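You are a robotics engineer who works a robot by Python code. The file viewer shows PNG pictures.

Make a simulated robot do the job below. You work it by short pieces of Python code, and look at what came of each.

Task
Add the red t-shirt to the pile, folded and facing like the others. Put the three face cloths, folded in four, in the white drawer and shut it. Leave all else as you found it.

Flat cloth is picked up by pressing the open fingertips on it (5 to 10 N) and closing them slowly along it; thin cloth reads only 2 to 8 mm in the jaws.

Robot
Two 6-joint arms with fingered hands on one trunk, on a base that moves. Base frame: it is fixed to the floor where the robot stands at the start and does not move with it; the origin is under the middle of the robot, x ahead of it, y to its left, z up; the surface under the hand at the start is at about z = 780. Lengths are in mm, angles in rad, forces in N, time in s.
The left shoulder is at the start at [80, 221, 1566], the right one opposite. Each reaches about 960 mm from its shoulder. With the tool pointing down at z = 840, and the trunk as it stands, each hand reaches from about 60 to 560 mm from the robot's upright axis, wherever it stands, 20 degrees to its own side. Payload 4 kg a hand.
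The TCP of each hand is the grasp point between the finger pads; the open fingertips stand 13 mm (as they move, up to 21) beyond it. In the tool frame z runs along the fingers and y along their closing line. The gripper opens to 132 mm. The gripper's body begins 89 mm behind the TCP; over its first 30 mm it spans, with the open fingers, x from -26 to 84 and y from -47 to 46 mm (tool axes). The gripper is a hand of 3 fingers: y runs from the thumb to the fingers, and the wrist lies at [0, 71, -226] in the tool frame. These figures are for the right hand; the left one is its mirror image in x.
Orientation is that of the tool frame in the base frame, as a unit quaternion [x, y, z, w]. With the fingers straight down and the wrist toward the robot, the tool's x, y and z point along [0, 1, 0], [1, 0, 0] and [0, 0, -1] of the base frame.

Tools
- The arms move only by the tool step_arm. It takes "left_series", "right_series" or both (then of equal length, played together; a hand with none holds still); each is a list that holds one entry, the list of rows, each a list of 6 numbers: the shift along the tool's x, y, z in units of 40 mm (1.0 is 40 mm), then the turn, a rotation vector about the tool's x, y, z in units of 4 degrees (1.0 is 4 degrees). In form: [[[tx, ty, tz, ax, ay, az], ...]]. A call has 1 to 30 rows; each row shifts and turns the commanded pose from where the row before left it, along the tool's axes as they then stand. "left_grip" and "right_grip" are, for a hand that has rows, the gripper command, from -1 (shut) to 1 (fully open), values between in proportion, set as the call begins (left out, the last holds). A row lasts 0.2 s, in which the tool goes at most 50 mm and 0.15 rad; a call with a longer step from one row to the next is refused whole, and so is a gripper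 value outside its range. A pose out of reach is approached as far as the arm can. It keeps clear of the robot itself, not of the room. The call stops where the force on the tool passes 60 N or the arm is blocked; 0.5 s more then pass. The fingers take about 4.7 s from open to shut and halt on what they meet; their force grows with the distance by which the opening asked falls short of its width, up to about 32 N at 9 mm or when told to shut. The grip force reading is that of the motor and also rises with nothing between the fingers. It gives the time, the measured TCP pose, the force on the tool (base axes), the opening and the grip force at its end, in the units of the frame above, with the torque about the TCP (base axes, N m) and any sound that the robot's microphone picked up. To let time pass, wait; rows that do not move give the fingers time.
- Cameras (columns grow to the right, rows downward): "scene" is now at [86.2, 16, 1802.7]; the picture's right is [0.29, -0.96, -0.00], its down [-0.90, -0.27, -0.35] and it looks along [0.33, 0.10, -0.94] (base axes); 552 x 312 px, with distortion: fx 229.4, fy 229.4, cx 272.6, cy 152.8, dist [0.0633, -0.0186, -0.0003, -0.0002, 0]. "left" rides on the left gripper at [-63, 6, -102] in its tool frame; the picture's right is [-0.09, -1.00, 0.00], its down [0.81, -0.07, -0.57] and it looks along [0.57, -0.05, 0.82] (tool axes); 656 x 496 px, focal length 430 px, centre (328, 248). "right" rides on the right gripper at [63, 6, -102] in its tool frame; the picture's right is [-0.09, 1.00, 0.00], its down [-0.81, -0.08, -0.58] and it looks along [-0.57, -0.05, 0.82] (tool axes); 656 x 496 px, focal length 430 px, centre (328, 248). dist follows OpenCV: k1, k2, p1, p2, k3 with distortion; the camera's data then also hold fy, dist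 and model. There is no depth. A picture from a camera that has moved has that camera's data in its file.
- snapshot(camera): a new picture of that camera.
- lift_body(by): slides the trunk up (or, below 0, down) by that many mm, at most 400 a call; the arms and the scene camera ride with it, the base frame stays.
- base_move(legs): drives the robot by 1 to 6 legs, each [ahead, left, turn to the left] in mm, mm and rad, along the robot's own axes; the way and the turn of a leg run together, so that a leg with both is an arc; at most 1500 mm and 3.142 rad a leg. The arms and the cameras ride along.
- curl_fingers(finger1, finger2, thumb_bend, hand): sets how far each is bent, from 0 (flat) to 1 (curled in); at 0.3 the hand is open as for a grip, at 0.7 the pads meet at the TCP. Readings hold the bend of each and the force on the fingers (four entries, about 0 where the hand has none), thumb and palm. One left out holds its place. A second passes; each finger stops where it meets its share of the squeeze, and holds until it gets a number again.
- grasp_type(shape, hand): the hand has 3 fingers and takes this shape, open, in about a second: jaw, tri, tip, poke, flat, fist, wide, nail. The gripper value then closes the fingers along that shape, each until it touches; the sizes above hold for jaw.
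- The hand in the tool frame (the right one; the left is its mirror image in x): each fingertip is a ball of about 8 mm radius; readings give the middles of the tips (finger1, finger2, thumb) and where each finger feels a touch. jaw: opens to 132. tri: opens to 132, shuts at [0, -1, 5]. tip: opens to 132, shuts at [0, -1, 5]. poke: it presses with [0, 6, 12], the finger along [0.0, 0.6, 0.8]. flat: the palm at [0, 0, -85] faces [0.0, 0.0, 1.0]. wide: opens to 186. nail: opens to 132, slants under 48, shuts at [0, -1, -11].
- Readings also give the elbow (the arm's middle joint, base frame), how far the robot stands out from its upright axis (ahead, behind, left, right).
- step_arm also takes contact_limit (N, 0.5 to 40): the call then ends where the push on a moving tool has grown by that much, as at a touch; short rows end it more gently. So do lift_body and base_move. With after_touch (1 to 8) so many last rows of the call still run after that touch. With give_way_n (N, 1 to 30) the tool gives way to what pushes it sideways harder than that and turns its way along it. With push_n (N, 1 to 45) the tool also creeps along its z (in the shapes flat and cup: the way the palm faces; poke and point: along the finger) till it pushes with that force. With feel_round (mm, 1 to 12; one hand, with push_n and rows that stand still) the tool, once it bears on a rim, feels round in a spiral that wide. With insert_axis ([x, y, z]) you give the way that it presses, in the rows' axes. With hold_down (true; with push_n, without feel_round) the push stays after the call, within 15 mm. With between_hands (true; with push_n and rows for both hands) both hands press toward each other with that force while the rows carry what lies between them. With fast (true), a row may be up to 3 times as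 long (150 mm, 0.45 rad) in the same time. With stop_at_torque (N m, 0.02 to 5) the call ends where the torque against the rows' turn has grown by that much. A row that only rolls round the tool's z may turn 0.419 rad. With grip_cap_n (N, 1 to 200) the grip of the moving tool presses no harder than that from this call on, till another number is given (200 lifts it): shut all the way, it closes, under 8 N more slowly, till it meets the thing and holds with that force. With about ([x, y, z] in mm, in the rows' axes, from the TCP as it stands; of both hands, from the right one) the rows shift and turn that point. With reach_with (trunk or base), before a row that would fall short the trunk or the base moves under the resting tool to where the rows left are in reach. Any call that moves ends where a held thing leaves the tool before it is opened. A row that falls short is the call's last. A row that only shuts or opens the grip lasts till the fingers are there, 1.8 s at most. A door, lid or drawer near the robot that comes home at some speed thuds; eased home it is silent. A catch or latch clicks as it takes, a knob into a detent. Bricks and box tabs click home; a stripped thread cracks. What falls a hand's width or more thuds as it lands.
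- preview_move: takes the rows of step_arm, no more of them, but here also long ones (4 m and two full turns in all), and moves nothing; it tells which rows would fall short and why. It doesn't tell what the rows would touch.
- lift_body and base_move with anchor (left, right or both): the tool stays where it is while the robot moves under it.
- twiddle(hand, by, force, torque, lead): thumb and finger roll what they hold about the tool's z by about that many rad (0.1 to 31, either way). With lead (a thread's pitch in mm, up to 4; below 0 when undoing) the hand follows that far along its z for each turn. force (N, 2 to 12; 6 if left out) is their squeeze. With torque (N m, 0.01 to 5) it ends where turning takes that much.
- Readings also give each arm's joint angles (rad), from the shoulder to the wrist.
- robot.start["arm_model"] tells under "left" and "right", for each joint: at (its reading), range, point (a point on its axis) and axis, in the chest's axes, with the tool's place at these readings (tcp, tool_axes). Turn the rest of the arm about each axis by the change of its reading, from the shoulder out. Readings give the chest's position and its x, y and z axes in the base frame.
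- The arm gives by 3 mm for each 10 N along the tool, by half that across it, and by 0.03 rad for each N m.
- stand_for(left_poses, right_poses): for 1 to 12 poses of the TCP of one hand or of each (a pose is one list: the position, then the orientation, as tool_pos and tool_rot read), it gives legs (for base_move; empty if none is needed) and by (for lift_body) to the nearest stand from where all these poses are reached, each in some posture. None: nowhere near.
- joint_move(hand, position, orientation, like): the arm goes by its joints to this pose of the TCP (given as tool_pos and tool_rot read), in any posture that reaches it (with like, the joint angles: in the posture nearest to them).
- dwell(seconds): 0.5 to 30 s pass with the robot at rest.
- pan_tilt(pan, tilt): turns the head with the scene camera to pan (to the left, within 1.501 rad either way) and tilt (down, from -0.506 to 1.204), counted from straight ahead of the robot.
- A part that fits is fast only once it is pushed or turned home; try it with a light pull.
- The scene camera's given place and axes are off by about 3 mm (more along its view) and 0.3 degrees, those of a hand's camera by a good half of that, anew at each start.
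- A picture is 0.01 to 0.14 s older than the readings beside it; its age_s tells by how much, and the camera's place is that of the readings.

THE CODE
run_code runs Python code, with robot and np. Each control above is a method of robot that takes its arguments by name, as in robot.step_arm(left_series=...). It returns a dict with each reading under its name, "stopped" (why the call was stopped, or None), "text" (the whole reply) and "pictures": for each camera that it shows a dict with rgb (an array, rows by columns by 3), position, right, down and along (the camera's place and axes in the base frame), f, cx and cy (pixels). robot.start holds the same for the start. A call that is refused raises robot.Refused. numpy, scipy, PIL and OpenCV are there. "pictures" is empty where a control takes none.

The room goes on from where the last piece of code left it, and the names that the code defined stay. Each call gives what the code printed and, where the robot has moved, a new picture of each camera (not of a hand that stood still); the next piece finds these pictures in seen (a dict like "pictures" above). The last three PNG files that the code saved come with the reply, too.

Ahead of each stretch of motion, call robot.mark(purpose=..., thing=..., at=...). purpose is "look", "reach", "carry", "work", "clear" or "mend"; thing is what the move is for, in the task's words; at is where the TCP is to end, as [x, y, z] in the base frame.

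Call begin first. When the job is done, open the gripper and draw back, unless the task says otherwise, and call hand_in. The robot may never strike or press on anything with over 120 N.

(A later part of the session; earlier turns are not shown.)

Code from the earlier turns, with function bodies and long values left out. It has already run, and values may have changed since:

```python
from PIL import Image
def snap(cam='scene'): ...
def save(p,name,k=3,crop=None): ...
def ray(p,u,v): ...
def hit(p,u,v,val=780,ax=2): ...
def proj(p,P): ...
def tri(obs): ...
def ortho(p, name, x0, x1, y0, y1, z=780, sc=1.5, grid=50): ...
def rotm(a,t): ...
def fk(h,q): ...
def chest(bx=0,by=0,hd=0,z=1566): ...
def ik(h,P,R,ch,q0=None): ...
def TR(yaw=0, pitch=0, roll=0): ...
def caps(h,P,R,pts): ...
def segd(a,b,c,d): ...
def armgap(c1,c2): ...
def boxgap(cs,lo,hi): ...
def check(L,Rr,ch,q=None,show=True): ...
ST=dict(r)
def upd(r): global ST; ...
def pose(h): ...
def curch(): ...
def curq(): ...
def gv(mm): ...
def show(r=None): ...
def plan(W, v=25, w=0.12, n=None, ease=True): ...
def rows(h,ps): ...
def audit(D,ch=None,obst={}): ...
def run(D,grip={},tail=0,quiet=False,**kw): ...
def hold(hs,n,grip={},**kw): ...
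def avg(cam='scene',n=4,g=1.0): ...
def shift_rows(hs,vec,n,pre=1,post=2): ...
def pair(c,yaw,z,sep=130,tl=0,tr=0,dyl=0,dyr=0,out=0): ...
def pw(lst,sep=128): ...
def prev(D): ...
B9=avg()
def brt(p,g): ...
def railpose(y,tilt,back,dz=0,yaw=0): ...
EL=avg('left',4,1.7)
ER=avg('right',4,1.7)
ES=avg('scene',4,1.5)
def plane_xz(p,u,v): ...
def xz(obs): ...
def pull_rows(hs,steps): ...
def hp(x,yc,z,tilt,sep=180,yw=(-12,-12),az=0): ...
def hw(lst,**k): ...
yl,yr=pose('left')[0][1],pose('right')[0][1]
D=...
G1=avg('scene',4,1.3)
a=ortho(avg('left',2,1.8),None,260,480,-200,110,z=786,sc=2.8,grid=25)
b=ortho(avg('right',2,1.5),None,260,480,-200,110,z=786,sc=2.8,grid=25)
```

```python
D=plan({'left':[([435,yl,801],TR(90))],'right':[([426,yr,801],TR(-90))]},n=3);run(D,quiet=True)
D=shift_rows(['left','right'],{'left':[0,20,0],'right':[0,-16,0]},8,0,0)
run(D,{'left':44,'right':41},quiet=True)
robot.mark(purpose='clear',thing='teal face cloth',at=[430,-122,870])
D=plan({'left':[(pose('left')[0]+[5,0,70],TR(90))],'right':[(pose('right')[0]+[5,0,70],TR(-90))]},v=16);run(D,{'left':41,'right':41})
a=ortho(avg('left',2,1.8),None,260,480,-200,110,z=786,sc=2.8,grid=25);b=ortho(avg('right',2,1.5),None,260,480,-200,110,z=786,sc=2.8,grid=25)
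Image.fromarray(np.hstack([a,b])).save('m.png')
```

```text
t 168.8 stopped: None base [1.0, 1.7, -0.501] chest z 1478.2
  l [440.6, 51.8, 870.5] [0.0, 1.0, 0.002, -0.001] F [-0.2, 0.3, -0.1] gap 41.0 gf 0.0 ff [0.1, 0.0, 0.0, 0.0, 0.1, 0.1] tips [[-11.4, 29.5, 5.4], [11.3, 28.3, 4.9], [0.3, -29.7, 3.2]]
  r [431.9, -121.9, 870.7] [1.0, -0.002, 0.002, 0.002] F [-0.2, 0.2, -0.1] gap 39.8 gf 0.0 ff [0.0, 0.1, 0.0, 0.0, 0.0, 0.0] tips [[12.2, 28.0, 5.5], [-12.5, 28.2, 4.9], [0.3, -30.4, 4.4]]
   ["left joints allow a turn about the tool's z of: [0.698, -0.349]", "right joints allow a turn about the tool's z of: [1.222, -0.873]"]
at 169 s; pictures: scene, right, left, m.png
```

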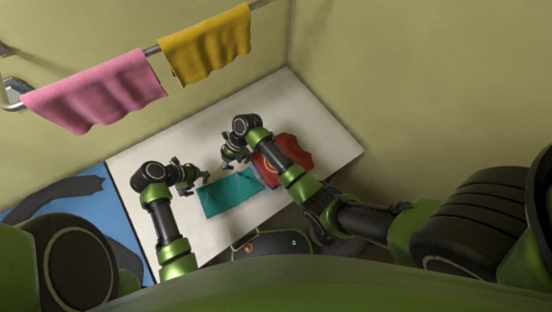

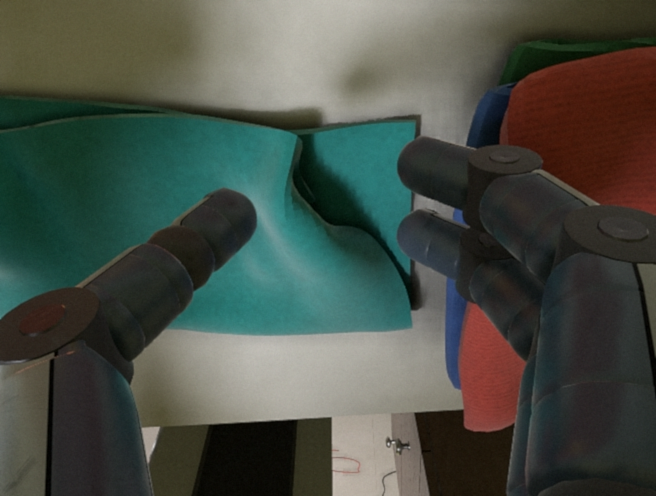

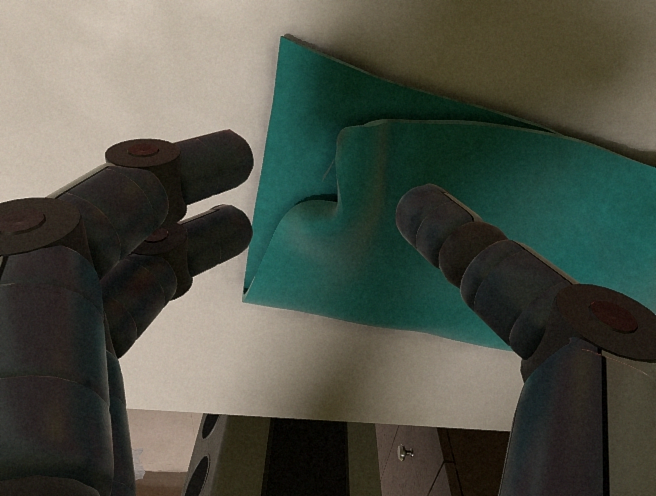

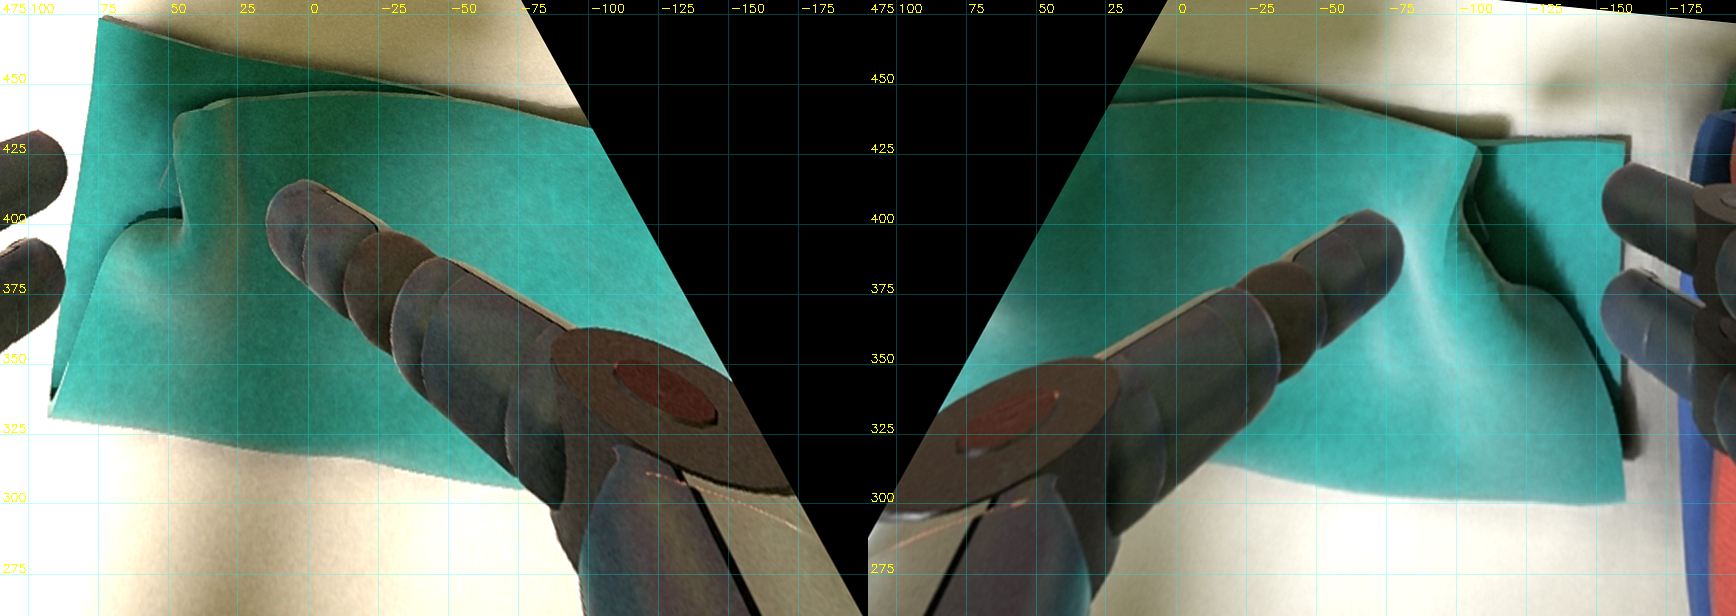

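```python
RAIL=np.array([579.5,1330.5])
ch=chest(-175,125,-0.25,1583);q={'left':np.array([-.4,.6,1.5,-.2,-1.8,.5]),'right':np.array([-.1,.6,1.5,0,-1.8,0])}
for tl,b in((62,75),(50,-2),(52,30),(68,135)):
    q=check(railpose(-110,tl,b,yaw=-8),railpose(-292,tl,b,yaw=-8),ch,q)
Wx=hw([(330,218,915,38),(222,218,805,33)],yw=(0,0),sep=182)
for i in range(2): q=check(Wx['left'][i],Wx['right'][i],ch,q)
```

```text
l [ 510.  -99. 1368.] q [-0.53  0.72  1.62 -0.2  -1.98  0.56] err 0 mg 0.03 elb [ 152.  125. 1326.] wr [ 345.  -67. 1535.] rail 25 tab 483
r [ 510. -281. 1368.] q [ 0.03  0.65  1.75 -0.   -2.01 -0.17] err 0 mg 0.00 elb [  96. -179. 1309.] wr [ 346. -249. 1535.] rail 25 tab 474
   gap 14
l [ 577. -110. 1332.] q [-0.43  0.92  1.19 -0.02 -1.91  0.57] err 0 mg 0.10 elb [ 208.  118. 1387.] wr [ 451.  -78. 1530.] rail -28 tab 542
r [ 577. -292. 1332.] q [-0.    0.89  1.26 -0.07 -1.95 -0.18] err 0 mg 0.05 elb [ 153. -185. 1376.] wr [ 452. -260. 1530.] rail -28 tab 533
   gap 14
l [ 552. -105. 1352.] q [-0.45  0.87  1.35 -0.05 -1.99  0.58] err 0 mg 0.02 elb [ 194.  118. 1370.] wr [ 420.  -74. 1545.] rail -16 tab 525
r [ 552. -287. 1352.] q [ 0.    0.82  1.43 -0.06 -2.01 -0.18] err 5 mg 0.00 elb [ 138. -183. 1355.] wr [ 418. -256. 1541.] rail -16 tab 513
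   gap 14
l [ 451.  -91. 1382.] q [-0.63  0.59  1.85 -0.33 -2.01  0.56] err 2 mg 0.00 elb [ 111.  134. 1293.] wr [ 270.  -59. 1530.] rail 84 tab 456
r [ 451. -273. 1382.] q [ 0.05  0.49  2.03  0.04 -2.01 -0.16] err 4 mg 0.00 elb [  49. -172. 1271.] wr [ 269. -241. 1527.] rail 84 tab 449
   gap 14
l [330. 309. 915.] q [ 0.22 -0.23  1.69  0.   -1.5   0.03] err 0 mg 0.50 elb [ -89.  321. 1209.] wr [ 247.  309. 1136.] rail 277 tab 140
r [330. 127. 915.] q [-0.78  0.26  1.15  0.02 -1.43  0.53] err 0 mg 0.57 elb [ -38.  -42. 1231.] wr [ 247.  127. 1136.] rail 265 tab 140
   gap 10
l [222. 309. 805.] q [ 0.2  -0.34  1.46  0.01 -1.24  0.05] err 0 mg 0.77 elb [-132.  324. 1217.] wr [ 158.  309. 1033.] rail 390 tab 34
r [222. 127. 805.] q [-0.9   0.17  0.93  0.08 -1.2   0.62] err 0 mg 0.80 elb [ -71.  -48. 1220.] wr [ 158.  127. 1033.] rail 380 tab 34
   gap 10
at 169 s; pictures: none, as the robot has not moved
```

```python
def goto(x,y,hd,**k):
    bx,by,bh=ST['robot x, y, heading'];dh=hd-bh;m=bh+dh/2
    d=np.array([x-bx,y-by]);f=1 if abs(dh)<1e-3 else (dh/2)/np.sin(dh/2)
    leg=[float(f*(d@[np.cos(m),np.sin(m)])),float(f*(d@[-np.sin(m),np.cos(m)])),float(dh)]
    r=upd(robot.base_move(legs=[leg],**k));show(r);return r
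robot.mark(purpose='reach',thing='yellow face cloth',at=[577,-292,1332])
r=upd(robot.lift_body(by=106))
goto(-205,130,-0.25)
W={'left':[([380,70,1150],TR(35,50,0)),([440,-70,1330],TR(0,68,0)),railpose(-110,62,70,yaw=-8)],
   'right':[([380,-140,1150],TR(-35,50,0)),([440,-258,1330],TR(0,68,0)),railpose(-292,62,70,yaw=-8)]}
D=plan(W,v=35,w=0.12);a=audit(D);ok=prev(D)
if ok and a['gap']>0 and a['rail']>10:
    run(D,{'left':30,'right':30})
```

```text
t 173.3 stopped: None base [-204.3, 128.3, -0.253] chest z 1583.9
  l [210.8, 287.9, 976.0] [-0.124, 0.992, 0.001, -0.003] F [-0.2, 0.4, 0.3] gap 41.0 gf 0.1 ff [0.1, 0.0, 0.0, 0.0, 0.0, 0.1] tips [[-11.4, 29.5, 5.4], [11.3, 28.3, 4.9], [0.3, -29.7, 3.2]]
  r [244.3, 117.2, 976.3] [0.993, 0.122, 0.0, 0.0] F [0.0, 0.1, 0.8] gap 40.0 gf 0.1 ff [0.0, 0.0, 0.0, 0.0, 0.0, 0.0] tips [[12.2, 28.0, 5.5], [-12.5, 28.2, 4.9], [0.3, -30.4, 4.4]]
audit n=24 {'err': 0.0, 'mg': 0.07, 'gap': 13.86, 'rail': 20.28, 'tab': 216.21, 'dq': 0.11} {'left': array([-0.5 ,  0.77,  1.5 , -0.18, -1.91,  0.54]), 'right': array([ 0.01,  0.72,  1.6 , -0.01, -1.93, -0.16])}
every row is in reach
left fingertips at the last pose, as now bent (base frame): [[529.0, -113.0, 1390.0], [532.0, -89.0, 1388.0], [502.0, -100.0, 1337.0]]
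right fingertips at the last pose, as now bent (base frame): [[531.0, -270.0, 1388.0], [528.0, -294.0, 1389.0], [502.0, -282.0, 1337.0]]
t 179.5 stopped: None base [-204.3, 128.3, -0.253] chest z 1583.9
  l [512.7, -100.1, 1365.7] [0.631, 0.577, 0.322, 0.405] F [1.0, 3.2, -2.9] gap 29.5 gf 0.0 ff [0.0, 0.0, 0.0, 0.0, 0.0, 0.0] tips [[-12.2, 21.4, 4.4], [12.1, 23.5, 5.4], [0.4, -23.2, 4.1]]
  r [512.0, -281.3, 1365.7] [0.631, 0.577, 0.322, 0.405] F [-1.8, -0.9, -2.0] gap 30.1 gf 0.1 ff [0.0, 0.0, 0.0, 0.0, 0.1, 0.1] tips [[11.7, 23.3, 4.6], [-11.9, 22.6, 4.1], [-0.5, -23.5, 3.3]]
   ["left joints allow a turn about the tool's z of: [3.665, -2.443]", "right joints allow a turn about the tool's z of: [3.142, -2.793]"]
at 180 s; pictures: scene, right, left
```

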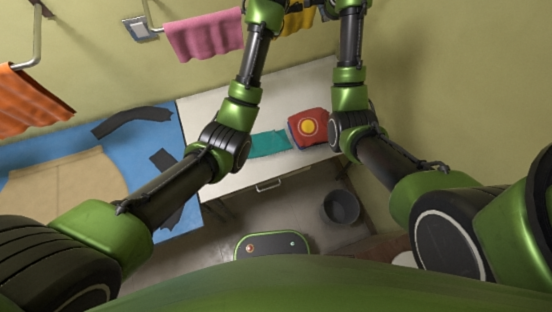

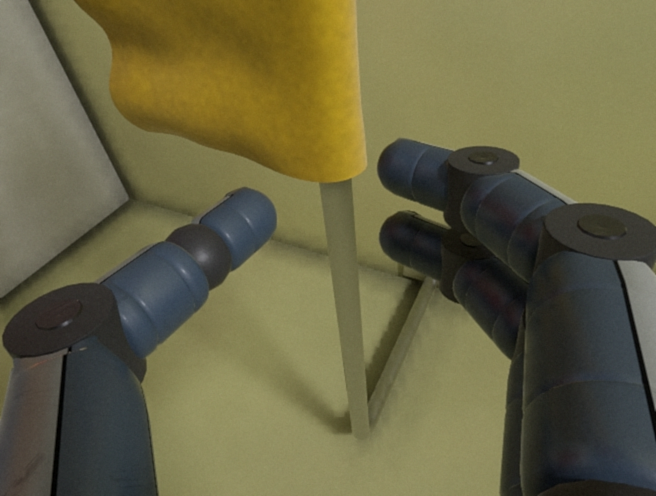

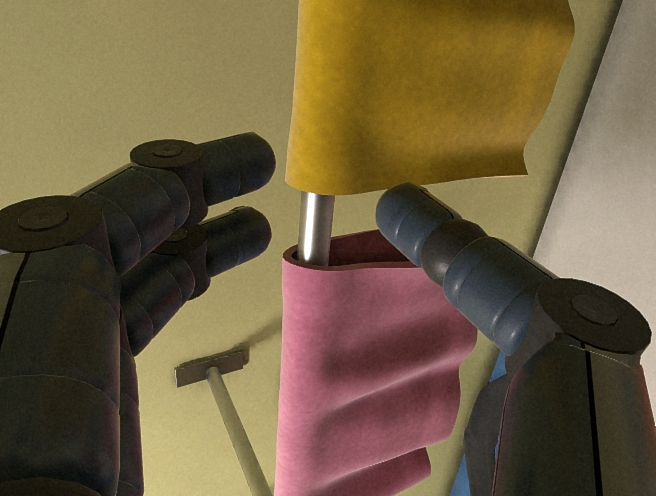

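```python
YL=avg('left',3,1.3);YR=avg('right',3,1.3);YS=avg('scene',5,1.5)
def bar_center(p,v,u0,u1):
    return p['rgb'][v-2:v+3,u0:u1].astype(float).mean(0)
print(xz([(EL,314,235),(YL,315.5,228),(ES,150+190/9,750/9)]))
print(xz([(ER,336,185),(YR,338,200),(ES,150+955/9,378/9)]))
for nm,p,uv in (('L',YL,(315.5,228)),('R',YR,(338,200))):
    o,r=plane_xz(p,*uv);print(nm,'offset of assumed rail from ray',np.cross(r,RAIL-o))
print('yel L',hit(YL,316,192,1339),'yel R',hit(YR,338,181,1339),hit(YL,316,192,568,0),hit(YR,338,181,568,0),'pink R',hit(YL,312,268,568,0))
save(YS,'ys.png',7,(180,100,420,270))
```

```text
(array([ 577.9, 1332.3]), [-0.4, 0.7, -0.3])
(array([ 581.4, 1329.8]), [-0.2, 0.3, -0.2])
L offset of assumed rail from ray -1.4519405140758863
R offset of assumed rail from ray -0.6041396608390386
yel L [ 569.30984122  -85.90158379 1339.        ] yel R [ 567.38714835 -309.40611973 1339.        ] [ 568.          -86.43730007 1339.71836531] [ 568.         -309.88478408 1338.65655098] pink R [ 568.          -49.58782967 1338.68007427]
at 180 s; pictures: ys.png
```

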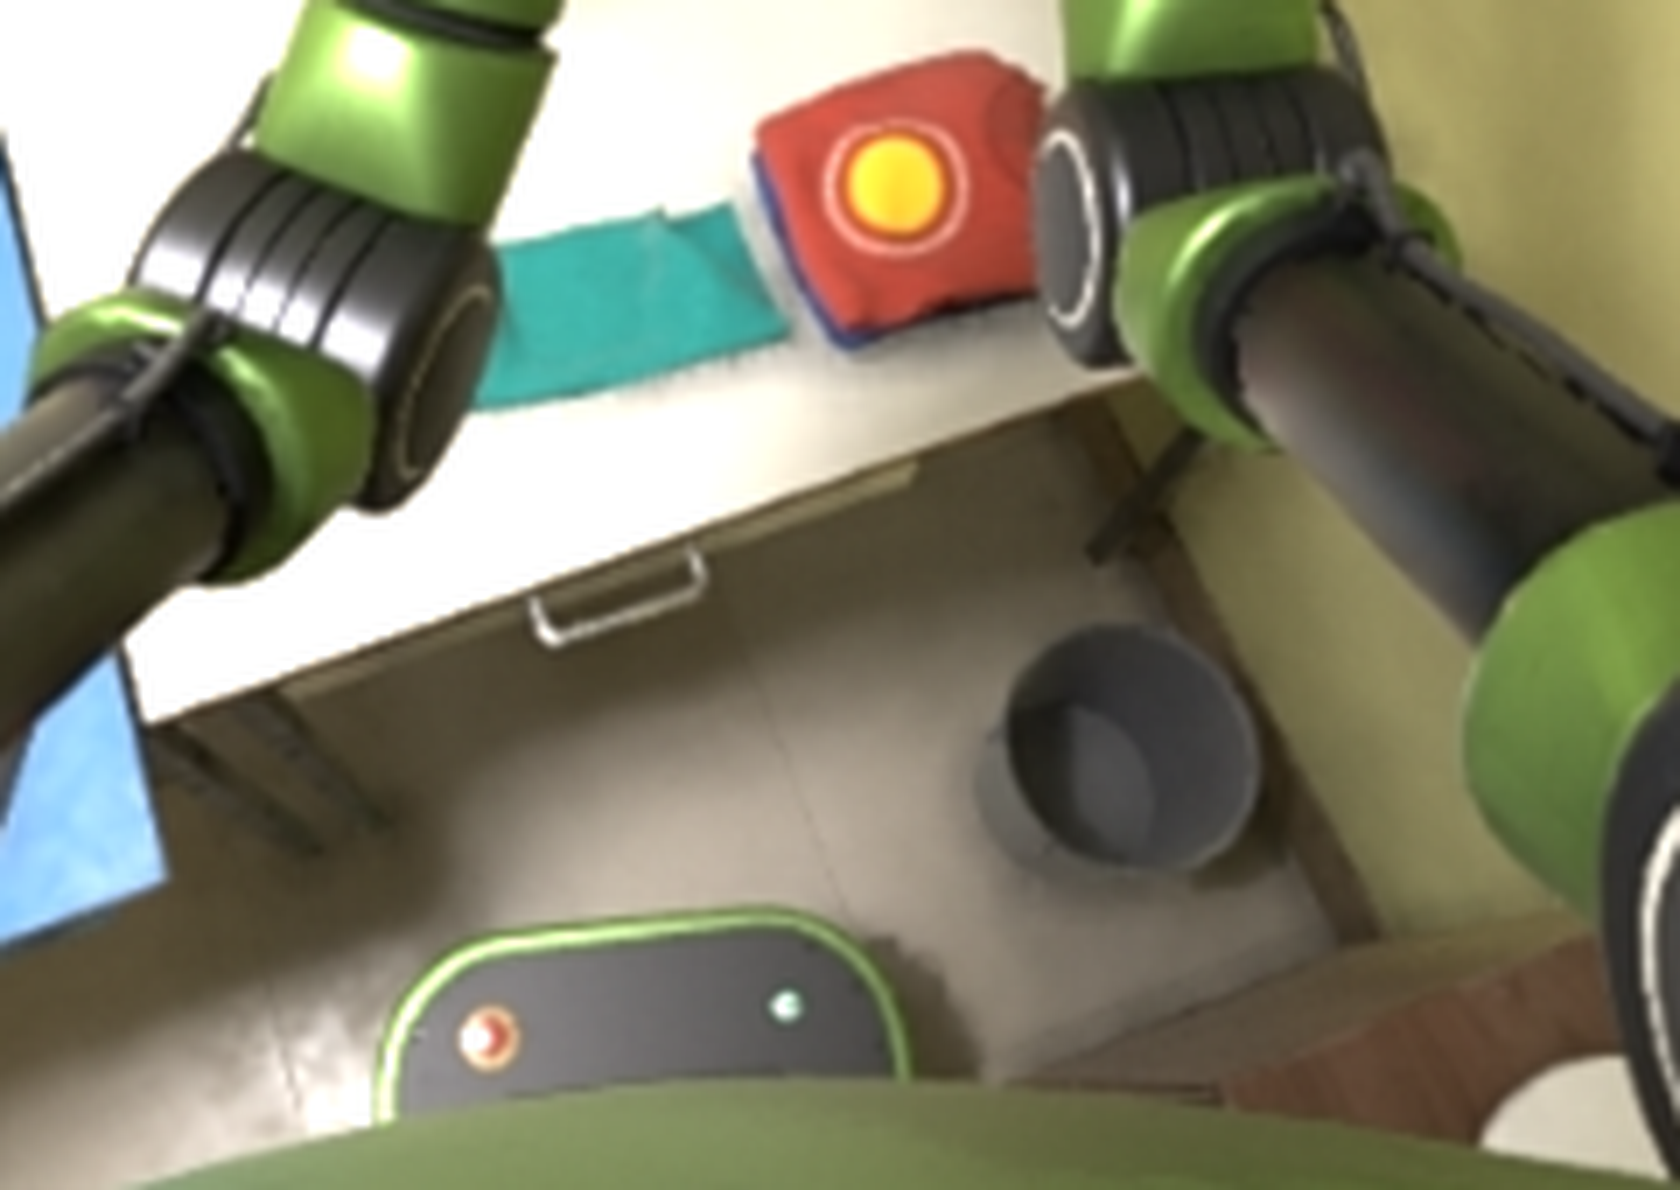

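```python
def rail_in(ys,yw,dz=2.5,tl=50):
    W={h:[railpose(y,tl+2,30,dz,yaw=yw),railpose(y,tl,-2,dz,yaw=yw)] for h,y in zip(('left','right'),ys)}
    D=plan(W,v=10,w=0.06);a=audit(D);assert prev(D)
    run(D)
rail_in((-110,-290),-8)
Y2L=seen_l=avg('left',2,1.3);Y2R=avg('right',2,1.3)
```

```text
audit n=10 {'err': 0.0, 'mg': 0.05, 'gap': 12.5, 'rail': -28.0, 'tab': 495.67, 'dq': 0.08} {'left': array([-0.4 ,  1.  ,  1.04, -0.02, -1.84,  0.55]), 'right': array([-0.02,  0.98,  1.08, -0.07, -1.87, -0.16])}
every row is in reach
left fingertips at the last pose, as now bent (base frame): [[595.0, -122.0, 1349.0], [598.0, -98.0, 1348.0], [566.0, -110.0, 1313.0]]
right fingertips at the last pose, as now bent (base frame): [[598.0, -279.0, 1348.0], [596.0, -302.0, 1350.0], [566.0, -290.0, 1314.0]]
t 182.2 stopped: None base [-204.3, 128.3, -0.253] chest z 1583.9
  l [578.6, -109.3, 1334.3] [0.66, 0.619, 0.253, 0.341] F [0.7, 2.6, -2.6] gap 29.5 gf 0.1 ff [0.1, 0.1, 0.1, 0.0, 0.0, 0.0] tips [[-12.2, 21.4, 4.4], [12.1, 23.5, 5.4], [0.4, -23.2, 4.1]]
  r [578.9, -289.5, 1334.4] [0.66, 0.618, 0.253, 0.343] F [-1.9, -0.6, -0.9] gap 30.1 gf 0.0 ff [0.0, 0.0, 0.0, 0.0, 0.0, 0.1] tips [[11.7, 23.3, 4.6], [-11.9, 22.6, 4.1], [-0.5, -23.5, 3.3]]
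   ["left joints allow a turn about the tool's z of: [3.665, -2.443]", "right joints allow a turn about the tool's z of: [3.142, -2.793]"]
at 183 s; pictures: scene, right, left
```

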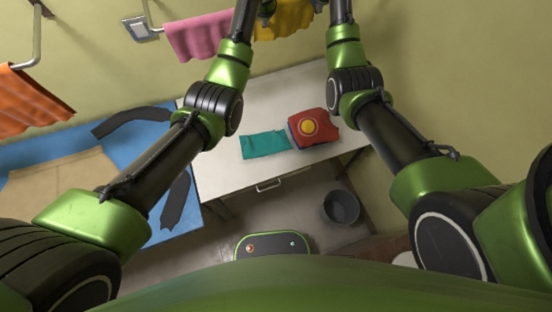

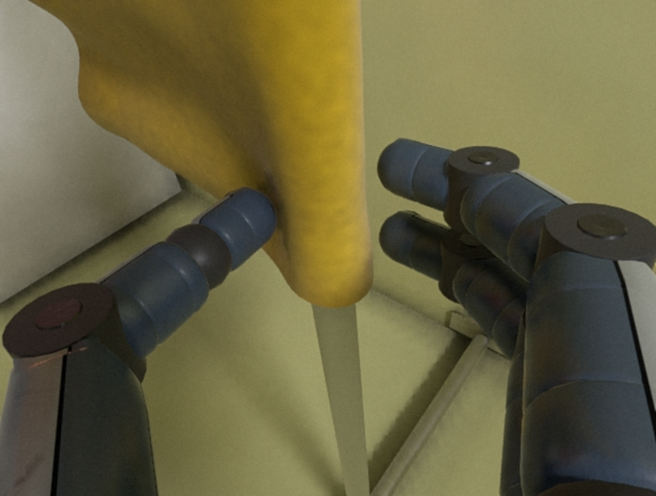

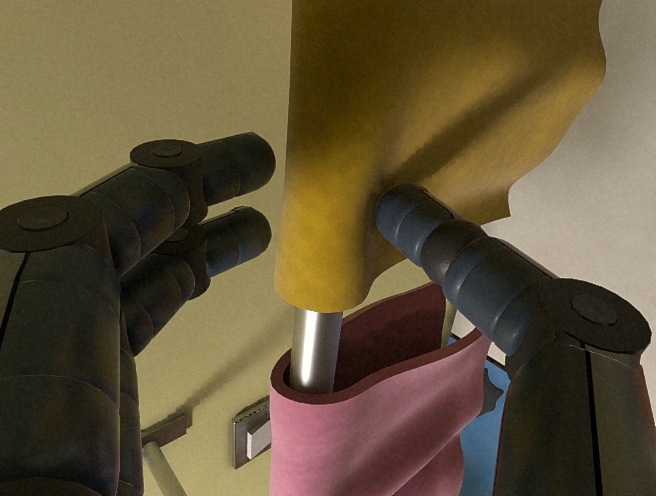

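```python
def rail_off(name):
    robot.mark(purpose='work',thing=name+' face cloth: pinch it off the rail',at=(pose('right')[0]-pose('right')[1][:,2]*33).tolist())
    hold(['left','right'],4,{'left':0,'right':0},grip_cap_n=10)
    D={}
    for h in('left','right'):
        p,R=pose(h);D[h]=[(p-R[:,2]*s-R[:,1]*min(s,20)*0.12,R) for s in np.cumsum([2,2,2]+[1.3]*16+[2,2,2])]
    run(D,{'left':0,'right':0},grip_cap_n=10,contact_limit=30)
rail_off('yellow')
```

```text
t 184.6 stopped: None base [-204.3, 128.3, -0.253] chest z 1583.9
  l [578.9, -109.3, 1334.9] [0.66, 0.619, 0.253, 0.342] F [1.9, 2.0, 0.2] gap 16.7 gf 10.2 ff [0.0, 0.0, 0.0, 0.0, 0.0, 0.0] tips [[-11.6, 15.6, 6.1], [12.3, 16.7, 5.9], [0.3, -20.3, 4.6]]
  r [579.3, -289.3, 1335.2] [0.66, 0.618, 0.253, 0.344] F [0.2, -0.8, 1.2] gap 15.3 gf 10.0 ff [0.1, 0.0, 0.0, 0.0, 0.0, 0.1] tips [[12.7, 14.8, 5.6], [-12.6, 16.4, 6.0], [0.3, -20.0, 4.4]]
   ["left joints allow a turn about the tool's z of: [3.665, -2.443]", "right joints allow a turn about the tool's z of: [3.142, -2.793]"]
t 189.8 stopped: None base [-204.3, 128.3, -0.253] chest z 1583.9
  l [552.4, -104.7, 1352.8] [0.66, 0.619, 0.253, 0.341] F [1.5, 2.3, -2.5] gap 9.2 gf 9.8 ff [0.0, 0.1, 0.0, 0.0, 0.0, 0.1] tips [[-12.0, 8.8, 4.1], [11.9, 7.7, 4.2], [0.7, -10.8, 1.6]]
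  r [552.5, -284.6, 1353.4] [0.66, 0.619, 0.253, 0.343] F [-1.0, -0.2, -1.8] gap 7.7 gf 10.1 ff [0.1, 0.1, 0.0, 0.0, 0.0, 0.0] tips [[11.5, 6.8, 5.0], [-11.9, 7.3, 3.3], [-0.3, -12.2, 2.5]]
   ["left joints allow a turn about the tool's z of: [3.491, -2.443]", "right joints allow a turn about the tool's z of: [3.142, -2.793]"]
at 190 s; pictures: scene, right, left
```

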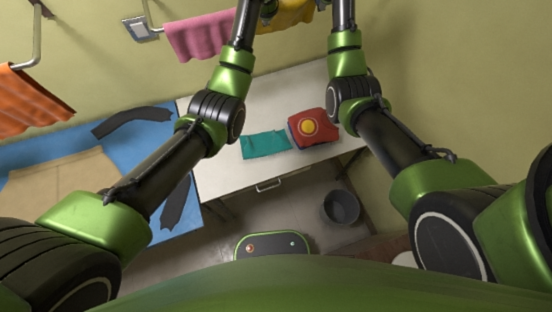

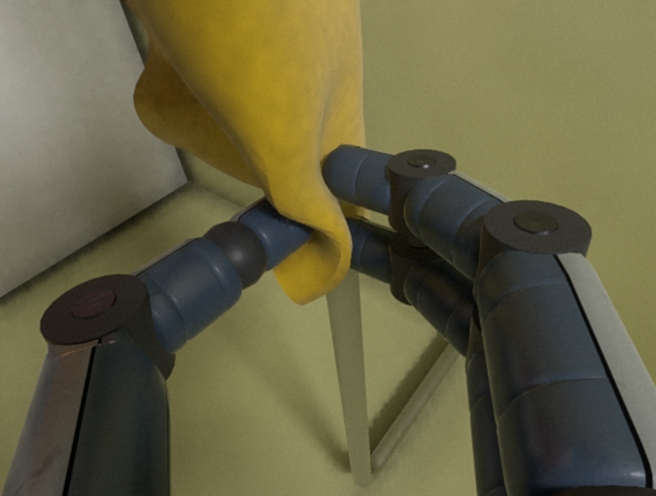

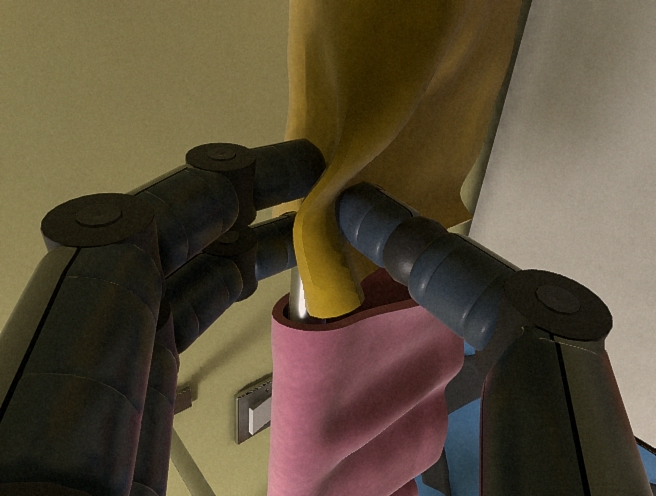

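```python
robot.mark(purpose='carry',thing='yellow face cloth to the table',at=[228,128,805])
W=hw([(500,-193,1360,62),(440,-188,1340,70),(385,20,1170,56),(345,190,1000,43),(342,218,925,38)],yw=(-8,-8))
D=plan(W,v=28,w=0.1);a=audit(D)
D2=plan(hw([(500,-193,1360,62),(440,-188,1340,70),(345,190,1000,43),(342,218,925,38),(228,218,805,33)],yw=(-8,-8)),v=45,w=0.14)
assert prev(D) and prev(D2)
run(D,{'left':0,'right':0},grip_cap_n=22)
Y3=avg('scene',4,1.2);Y3L=avg('left',2,1.3);Y3R=avg('right',2,1.3)
save(Y3,'y3.png',9,(140,110,300,240))
```

```text
audit n=28 {'err': 0.0, 'mg': 0.02, 'gap': 12.2, 'rail': -9.05, 'tab': 149.82, 'dq': 0.17} {'left': array([ 0.31, -0.12,  1.62,  0.11, -1.54, -0.15]), 'right': array([-0.8 ,  0.43,  0.92, -0.07, -1.43,  0.64])}
every row is in reach
left fingertips at the last pose, as now bent (base frame): [[351.0, 293.0, 927.0], [352.0, 317.0, 923.0], [335.0, 305.0, 914.0]]
right fingertips at the last pose, as now bent (base frame): [[350.0, 137.0, 923.0], [348.0, 113.0, 926.0], [333.0, 125.0, 915.0]]
every row is in reach
left fingertips at the last pose, as now bent (base frame): [[237.0, 293.0, 806.0], [238.0, 317.0, 803.0], [220.0, 305.0, 796.0]]
right fingertips at the last pose, as now bent (base frame): [[236.0, 136.0, 802.0], [234.0, 113.0, 806.0], [218.0, 125.0, 796.0]]
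t 196.6 stopped: None base [-204.3, 128.3, -0.253] chest z 1583.9
  l [342.4, 305.5, 922.7] [0.682, 0.651, 0.182, 0.279] F [0.9, 1.9, -1.7] gap 7.6 gf 21.9 ff [0.1, 0.0, 0.0, 0.0, 0.1, 0.1] tips [[-12.6, 7.3, 4.4], [12.4, 6.9, 4.3], [0.7, -10.8, 1.6]]
  r [341.4, 126.1, 923.9] [0.682, 0.652, 0.182, 0.276] F [-1.5, -0.2, 0.0] gap 7.7 gf 22.2 ff [0.1, 0.0, 0.1, 0.1, 0.0, 0.0] tips [[12.4, 5.9, 3.8], [-11.5, 6.1, 3.8], [0.3, -11.5, 2.1]]
   ["left joints allow a turn about the tool's z of: [2.618, -3.142]", "right joints allow a turn about the tool's z of: [1.92, -3.84]"]
at 197 s; pictures: scene, right, left, y3.png
```

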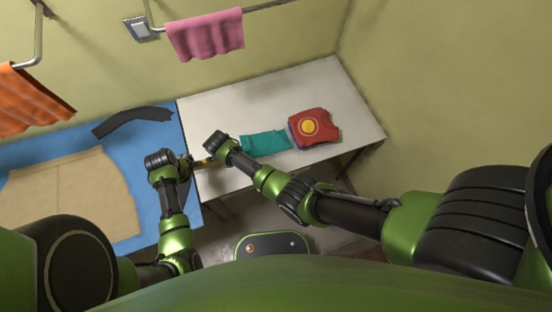

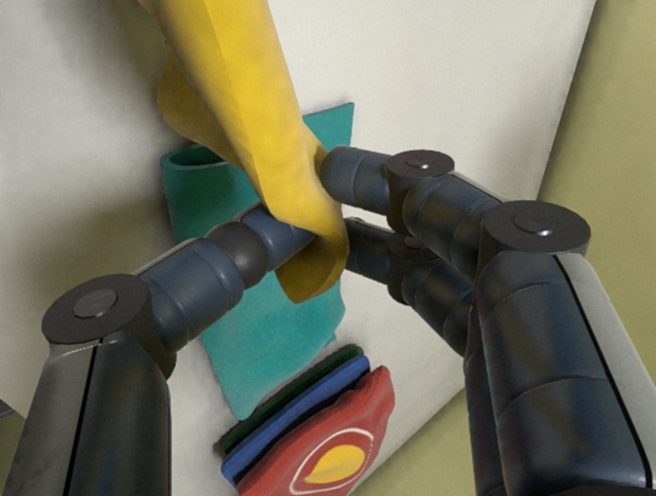

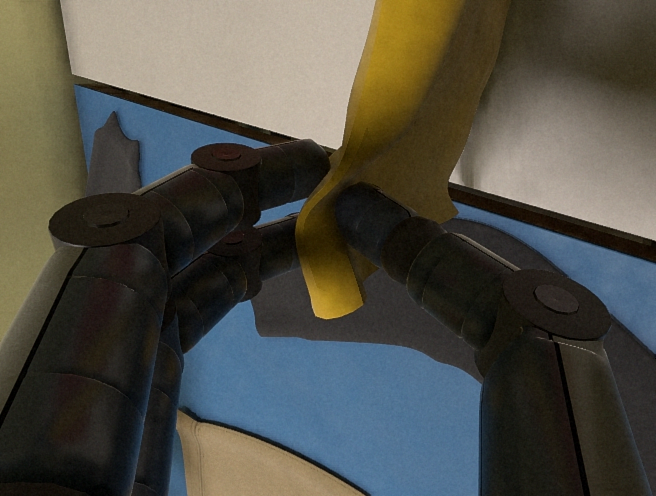

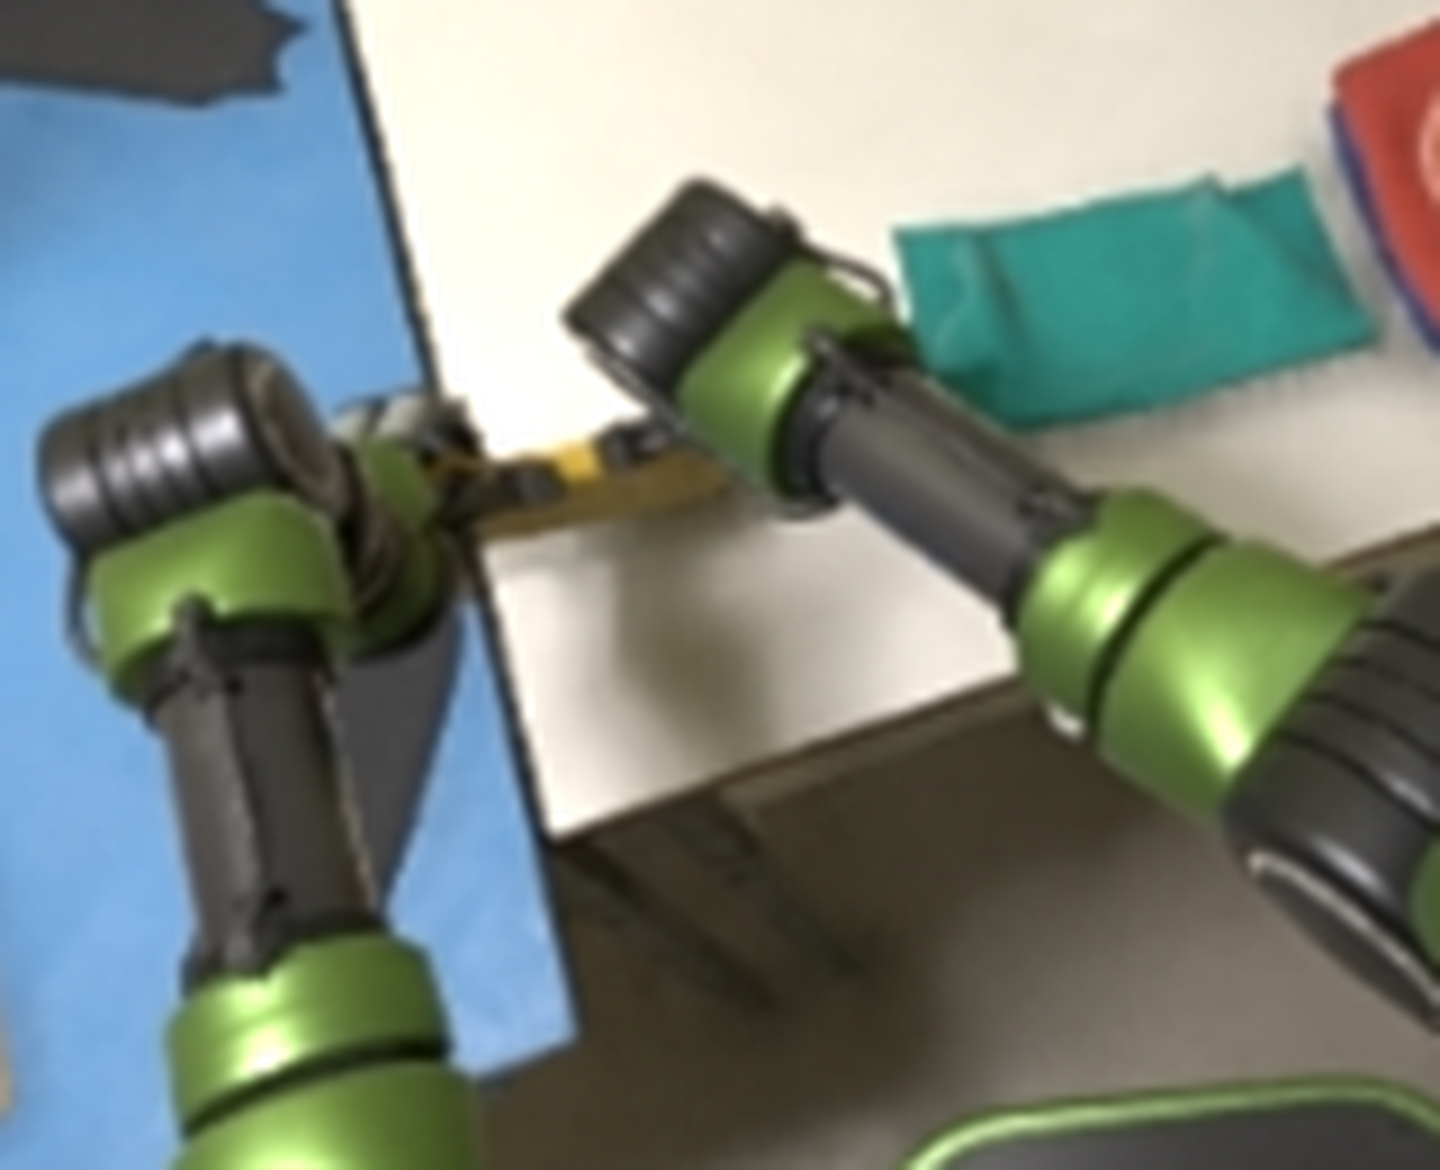

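```python
D=plan(hw([(333,210,897,37),(308,206,888,36),(274,202,867,35),(245,200,836,34),(226,200,805,33)],yw=(-8,-8)),v=11,w=0.1)
assert prev(D)
run(D,quiet=True)
robot.mark(purpose='clear',thing='yellow face cloth',at=[230,60,1010])
D=plan(hw([(219,200,810,33),(195,198,850,34),(225,150,1010,50)],yw=(-8,-8)),v=18,w=0.1)
for h in D: D[h]=[pose(h)]*2+D[h]
assert prev(D)
run(D,{'left':30,'right':30})
Y4=avg('scene',5,1.0);ortho(Y4,'y4.png',150,520,-200,400,z=786,sc=2.3)
```

```text
every row is in reach
left fingertips at the last pose, as now bent (base frame): [[233.0, 278.0, 807.0], [235.0, 301.0, 804.0], [218.0, 290.0, 797.0]]
right fingertips at the last pose, as now bent (base frame): [[234.0, 121.0, 803.0], [232.0, 97.0, 806.0], [218.0, 109.0, 797.0]]
every row is in reach
left fingertips at the last pose, as now bent (base frame): [[231.0, 227.0, 1014.0], [234.0, 251.0, 1011.0], [220.0, 239.0, 1000.0]]
right fingertips at the last pose, as now bent (base frame): [[233.0, 72.0, 1011.0], [230.0, 48.0, 1013.0], [219.0, 60.0, 1000.0]]
t 205.5 stopped: None base [-204.3, 128.3, -0.253] chest z 1583.9
  l [224.6, 238.8, 1010.0] [0.66, 0.62, 0.254, 0.339] F [1.1, 2.8, -2.2] gap 29.5 gf 0.0 ff [0.0, 0.0, 0.1, 0.0, 0.1, 0.0] tips [[-12.2, 22.8, 4.3], [11.9, 23.3, 5.3], [0.2, -25.5, 5.5]]
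  r [224.7, 59.8, 1010.0] [0.66, 0.621, 0.251, 0.341] F [-1.9, -0.4, -1.0] gap 30.8 gf 0.0 ff [0.0, 0.0, 0.0, 0.0, 0.0, 0.2] tips [[11.8, 23.3, 5.3], [-12.3, 22.6, 5.0], [-0.1, -23.8, 3.9]]
   ["left joints allow a turn about the tool's z of: [3.316, -0.873]", "right joints allow a turn about the tool's z of: [1.92, -3.84]"]
at 206 s; pictures: scene, right, left, y4.png
```

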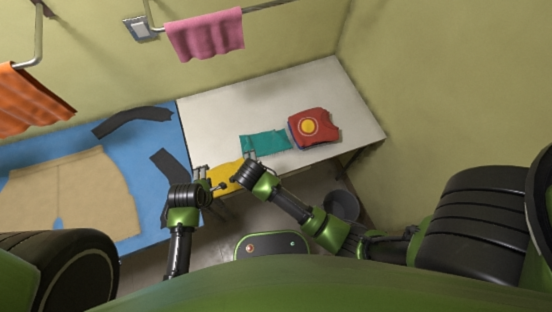

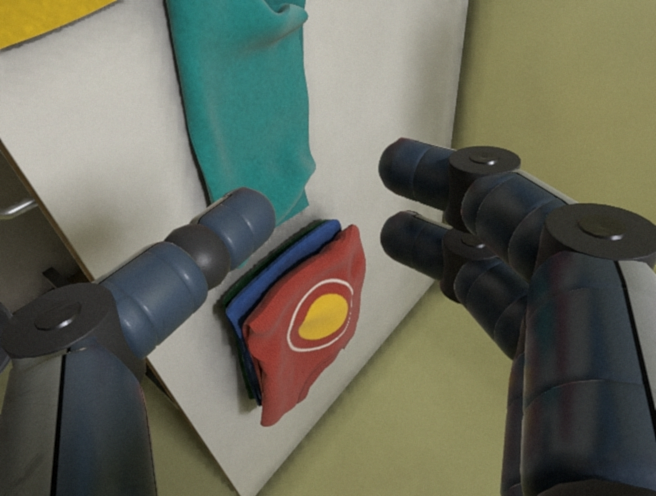

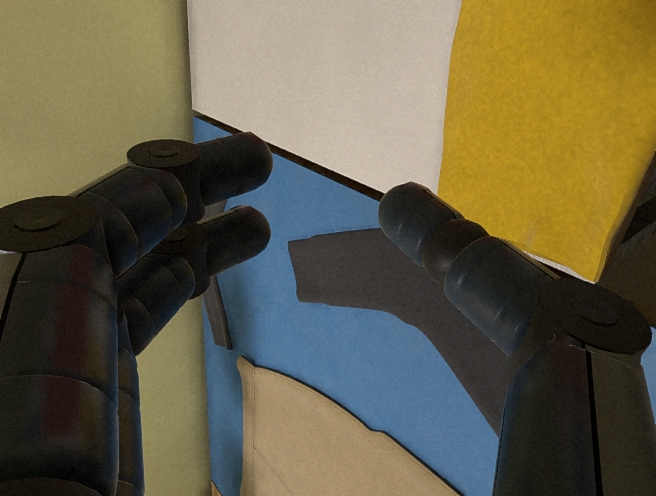

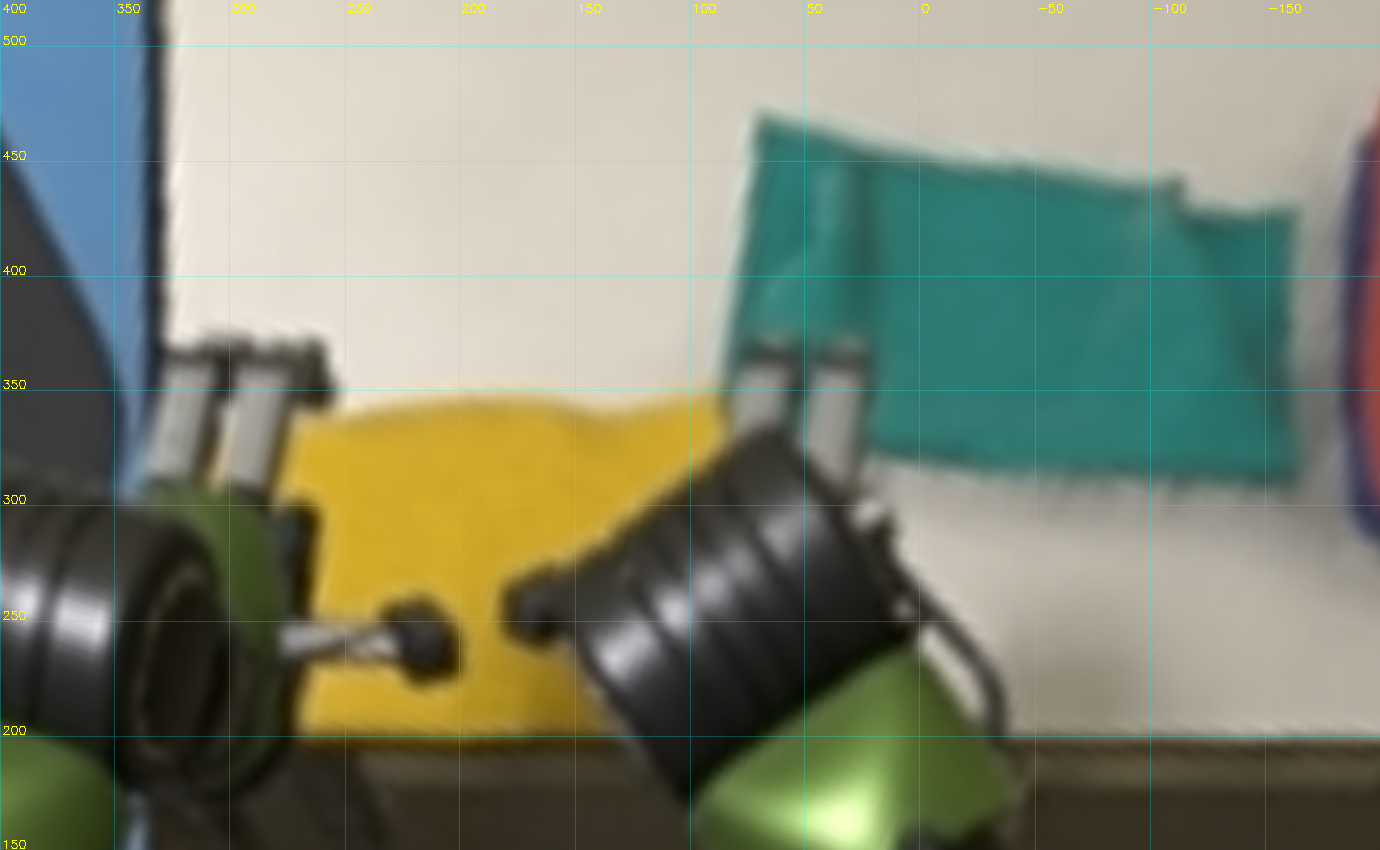

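```python
print('pink L',hit(B9,150+90/4.4,178/4.4,1332),hit(ES,66,127,1332))
ch=chest(-270,92,0,1584);q={'left':np.array([-.4,.9,1.2,-.2,-1.8,.3]),'right':np.array([-.1,.9,1.2,0,-1.8,0])}
for tl,b in((56,70),(44,30),(42,-2),(44,33),(66,135)):
    q=check(railpose(160,tl,b,yaw=-6),railpose(-23,tl,b,yaw=-6),ch,q)
```

```text
pink L [ 586.27578622  190.44978718 1332.        ] [ 591.14006486  191.22876546 1332.        ]
l [ 518.  168. 1372.] q [-0.21  0.8   1.51  0.02 -2.01  0.15] err 4 mg 0.00 elb [  98.  250. 1350.] wr [ 370.  192. 1552.] rail 21 tab 514
r [ 518.  -15. 1372.] q [-0.24  0.79  1.5  -0.17 -2.01  0.23] err 9 mg 0.00 elb [  96.  -58. 1349.] wr [ 369.    9. 1548.] rail 21 tab 514
   gap 14
l [ 555.  164. 1356.] q [-0.19  1.02  1.08  0.07 -2.01  0.16] err 5 mg 0.00 elb [ 143.  247. 1422.] wr [ 451.  187. 1563.] rail -12 tab 576
r [ 555.  -19. 1356.] q [-0.21  1.03  1.06 -0.11 -2.01  0.23] err 11 mg 0.00 elb [ 144.  -59. 1424.] wr [ 453.    6. 1559.] rail -12 tab 576
   gap 14
l [ 578.  160. 1333.] q [-0.19  1.1   0.86  0.08 -1.92  0.15] err 0 mg 0.09 elb [ 156.  246. 1450.] wr [ 480.  184. 1547.] rail -28 tab 555
r [ 578.  -23. 1333.] q [-0.19  1.1   0.86 -0.09 -1.95  0.23] err 0 mg 0.06 elb [ 156.  -62. 1450.] wr [4.800e+02 1.000e+00 1.547e+03] rail -28 tab 555
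   gap 14
l [ 553.  164. 1358.] q [-0.19  1.02  1.09  0.07 -2.01  0.16] err 8 mg 0.00 elb [ 143.  247. 1420.] wr [ 450.  187. 1563.] rail -10 tab 578
r [ 553.  -19. 1358.] q [-0.21  1.02  1.07 -0.11 -2.01  0.23] err 13 mg 0.00 elb [ 143.  -59. 1422.] wr [ 451.    7. 1560.] rail -10 tab 579
   gap 14
l [ 452.  175. 1387.] q [-0.24  0.58  1.89 -0.03 -2.01  0.14] err 3 mg 0.00 elb [  42.  256. 1293.] wr [ 275.  198. 1539.] rail 85 tab 471
r [ 452.   -8. 1387.] q [-0.3   0.59  1.87 -0.24 -2.01  0.24] err 7 mg 0.00 elb [  39.  -58. 1294.] wr [ 273.   15. 1535.] rail 85 tab 473
   gap 14
at 206 s; pictures: none, as the robot has not moved
```

```python
robot.mark(purpose='reach',thing='pink face cloth',at=[578,-23,1333])
goto(-294,95,0)
W={'left':[([330,215,1230],TR(0,64,0)),railpose(161,57,70,yaw=-6)],
   'right':[([330,30,1230],TR(0,64,0)),railpose(-23,57,70,yaw=-6)]}
D=plan(W,v=35,w=0.12);a=audit(D);ok=prev(D)
if ok and a['gap']>0 and a['rail']>10:
    run(D,{'left':30,'right':30})
    PL=avg('left',3,1.3);PR=avg('right',3,1.3);PS=avg('scene',5,1.0)
    ortho(PS,'ps.png',100,520,-450,400,z=786,sc=1.8)
```

```text
t 207.7 stopped: None base [-292.8, 96.6, -0.002] chest z 1583.9
  l [95.2, 310.3, 1009.6] [0.577, 0.698, 0.294, 0.305] F [0.3, 2.8, -1.9] gap 29.5 gf 0.0 ff [0.1, 0.0, 0.0, 0.0, 0.1, 0.0] tips [[-12.2, 22.8, 4.3], [11.9, 23.3, 5.3], [0.2, -25.5, 5.5]]
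  r [139.8, 137.3, 1009.7] [0.576, 0.699, 0.292, 0.307] F [-1.2, -0.8, -1.2] gap 30.8 gf 0.1 ff [0.0, 0.0, 0.0, 0.1, 0.1, 0.0] tips [[11.8, 23.3, 5.3], [-12.3, 22.6, 5.0], [-0.1, -23.8, 3.9]]
audit n=19 {'err': 0.0, 'mg': 0.01, 'gap': 9.45, 'rail': 21.16, 'tab': 251.86, 'dq': 0.12} {'left': array([-0.21,  0.85,  1.41,  0.02, -1.95,  0.14]), 'right': array([-0.22,  0.86,  1.4 , -0.15, -1.98,  0.22])}
every row is in reach
left fingertips at the last pose, as now bent (base frame): [[531.0, 156.0, 1389.0], [533.0, 180.0, 1388.0], [506.0, 168.0, 1348.0]]
right fingertips at the last pose, as now bent (base frame): [[533.0, -4.0, 1388.0], [531.0, -28.0, 1389.0], [505.0, -16.0, 1350.0]]
t 212.8 stopped: None base [-292.8, 96.6, -0.002] chest z 1583.9
  l [515.7, 168.6, 1371.5] [0.638, 0.602, 0.306, 0.37] F [0.4, 3.1, -2.5] gap 29.5 gf 0.1 ff [0.1, 0.0, 0.0, 0.0, 0.0, 0.0] tips [[-12.2, 22.8, 4.3], [11.9, 23.3, 5.3], [0.2, -25.5, 5.5]]
  r [515.4, -14.8, 1371.6] [0.638, 0.602, 0.305, 0.371] F [-1.8, -1.4, -1.1] gap 30.8 gf 0.1 ff [0.0, 0.0, 0.0, 0.0, 0.0, 0.1] tips [[11.8, 23.3, 5.3], [-12.3, 22.6, 5.0], [-0.1, -23.8, 3.9]]
   ["left joints allow a turn about the tool's z of: [3.142, -2.793]", "right joints allow a turn about the tool's z of: [2.793, -3.316]"]
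at 213 s; pictures: scene, right, left, ps.png
```

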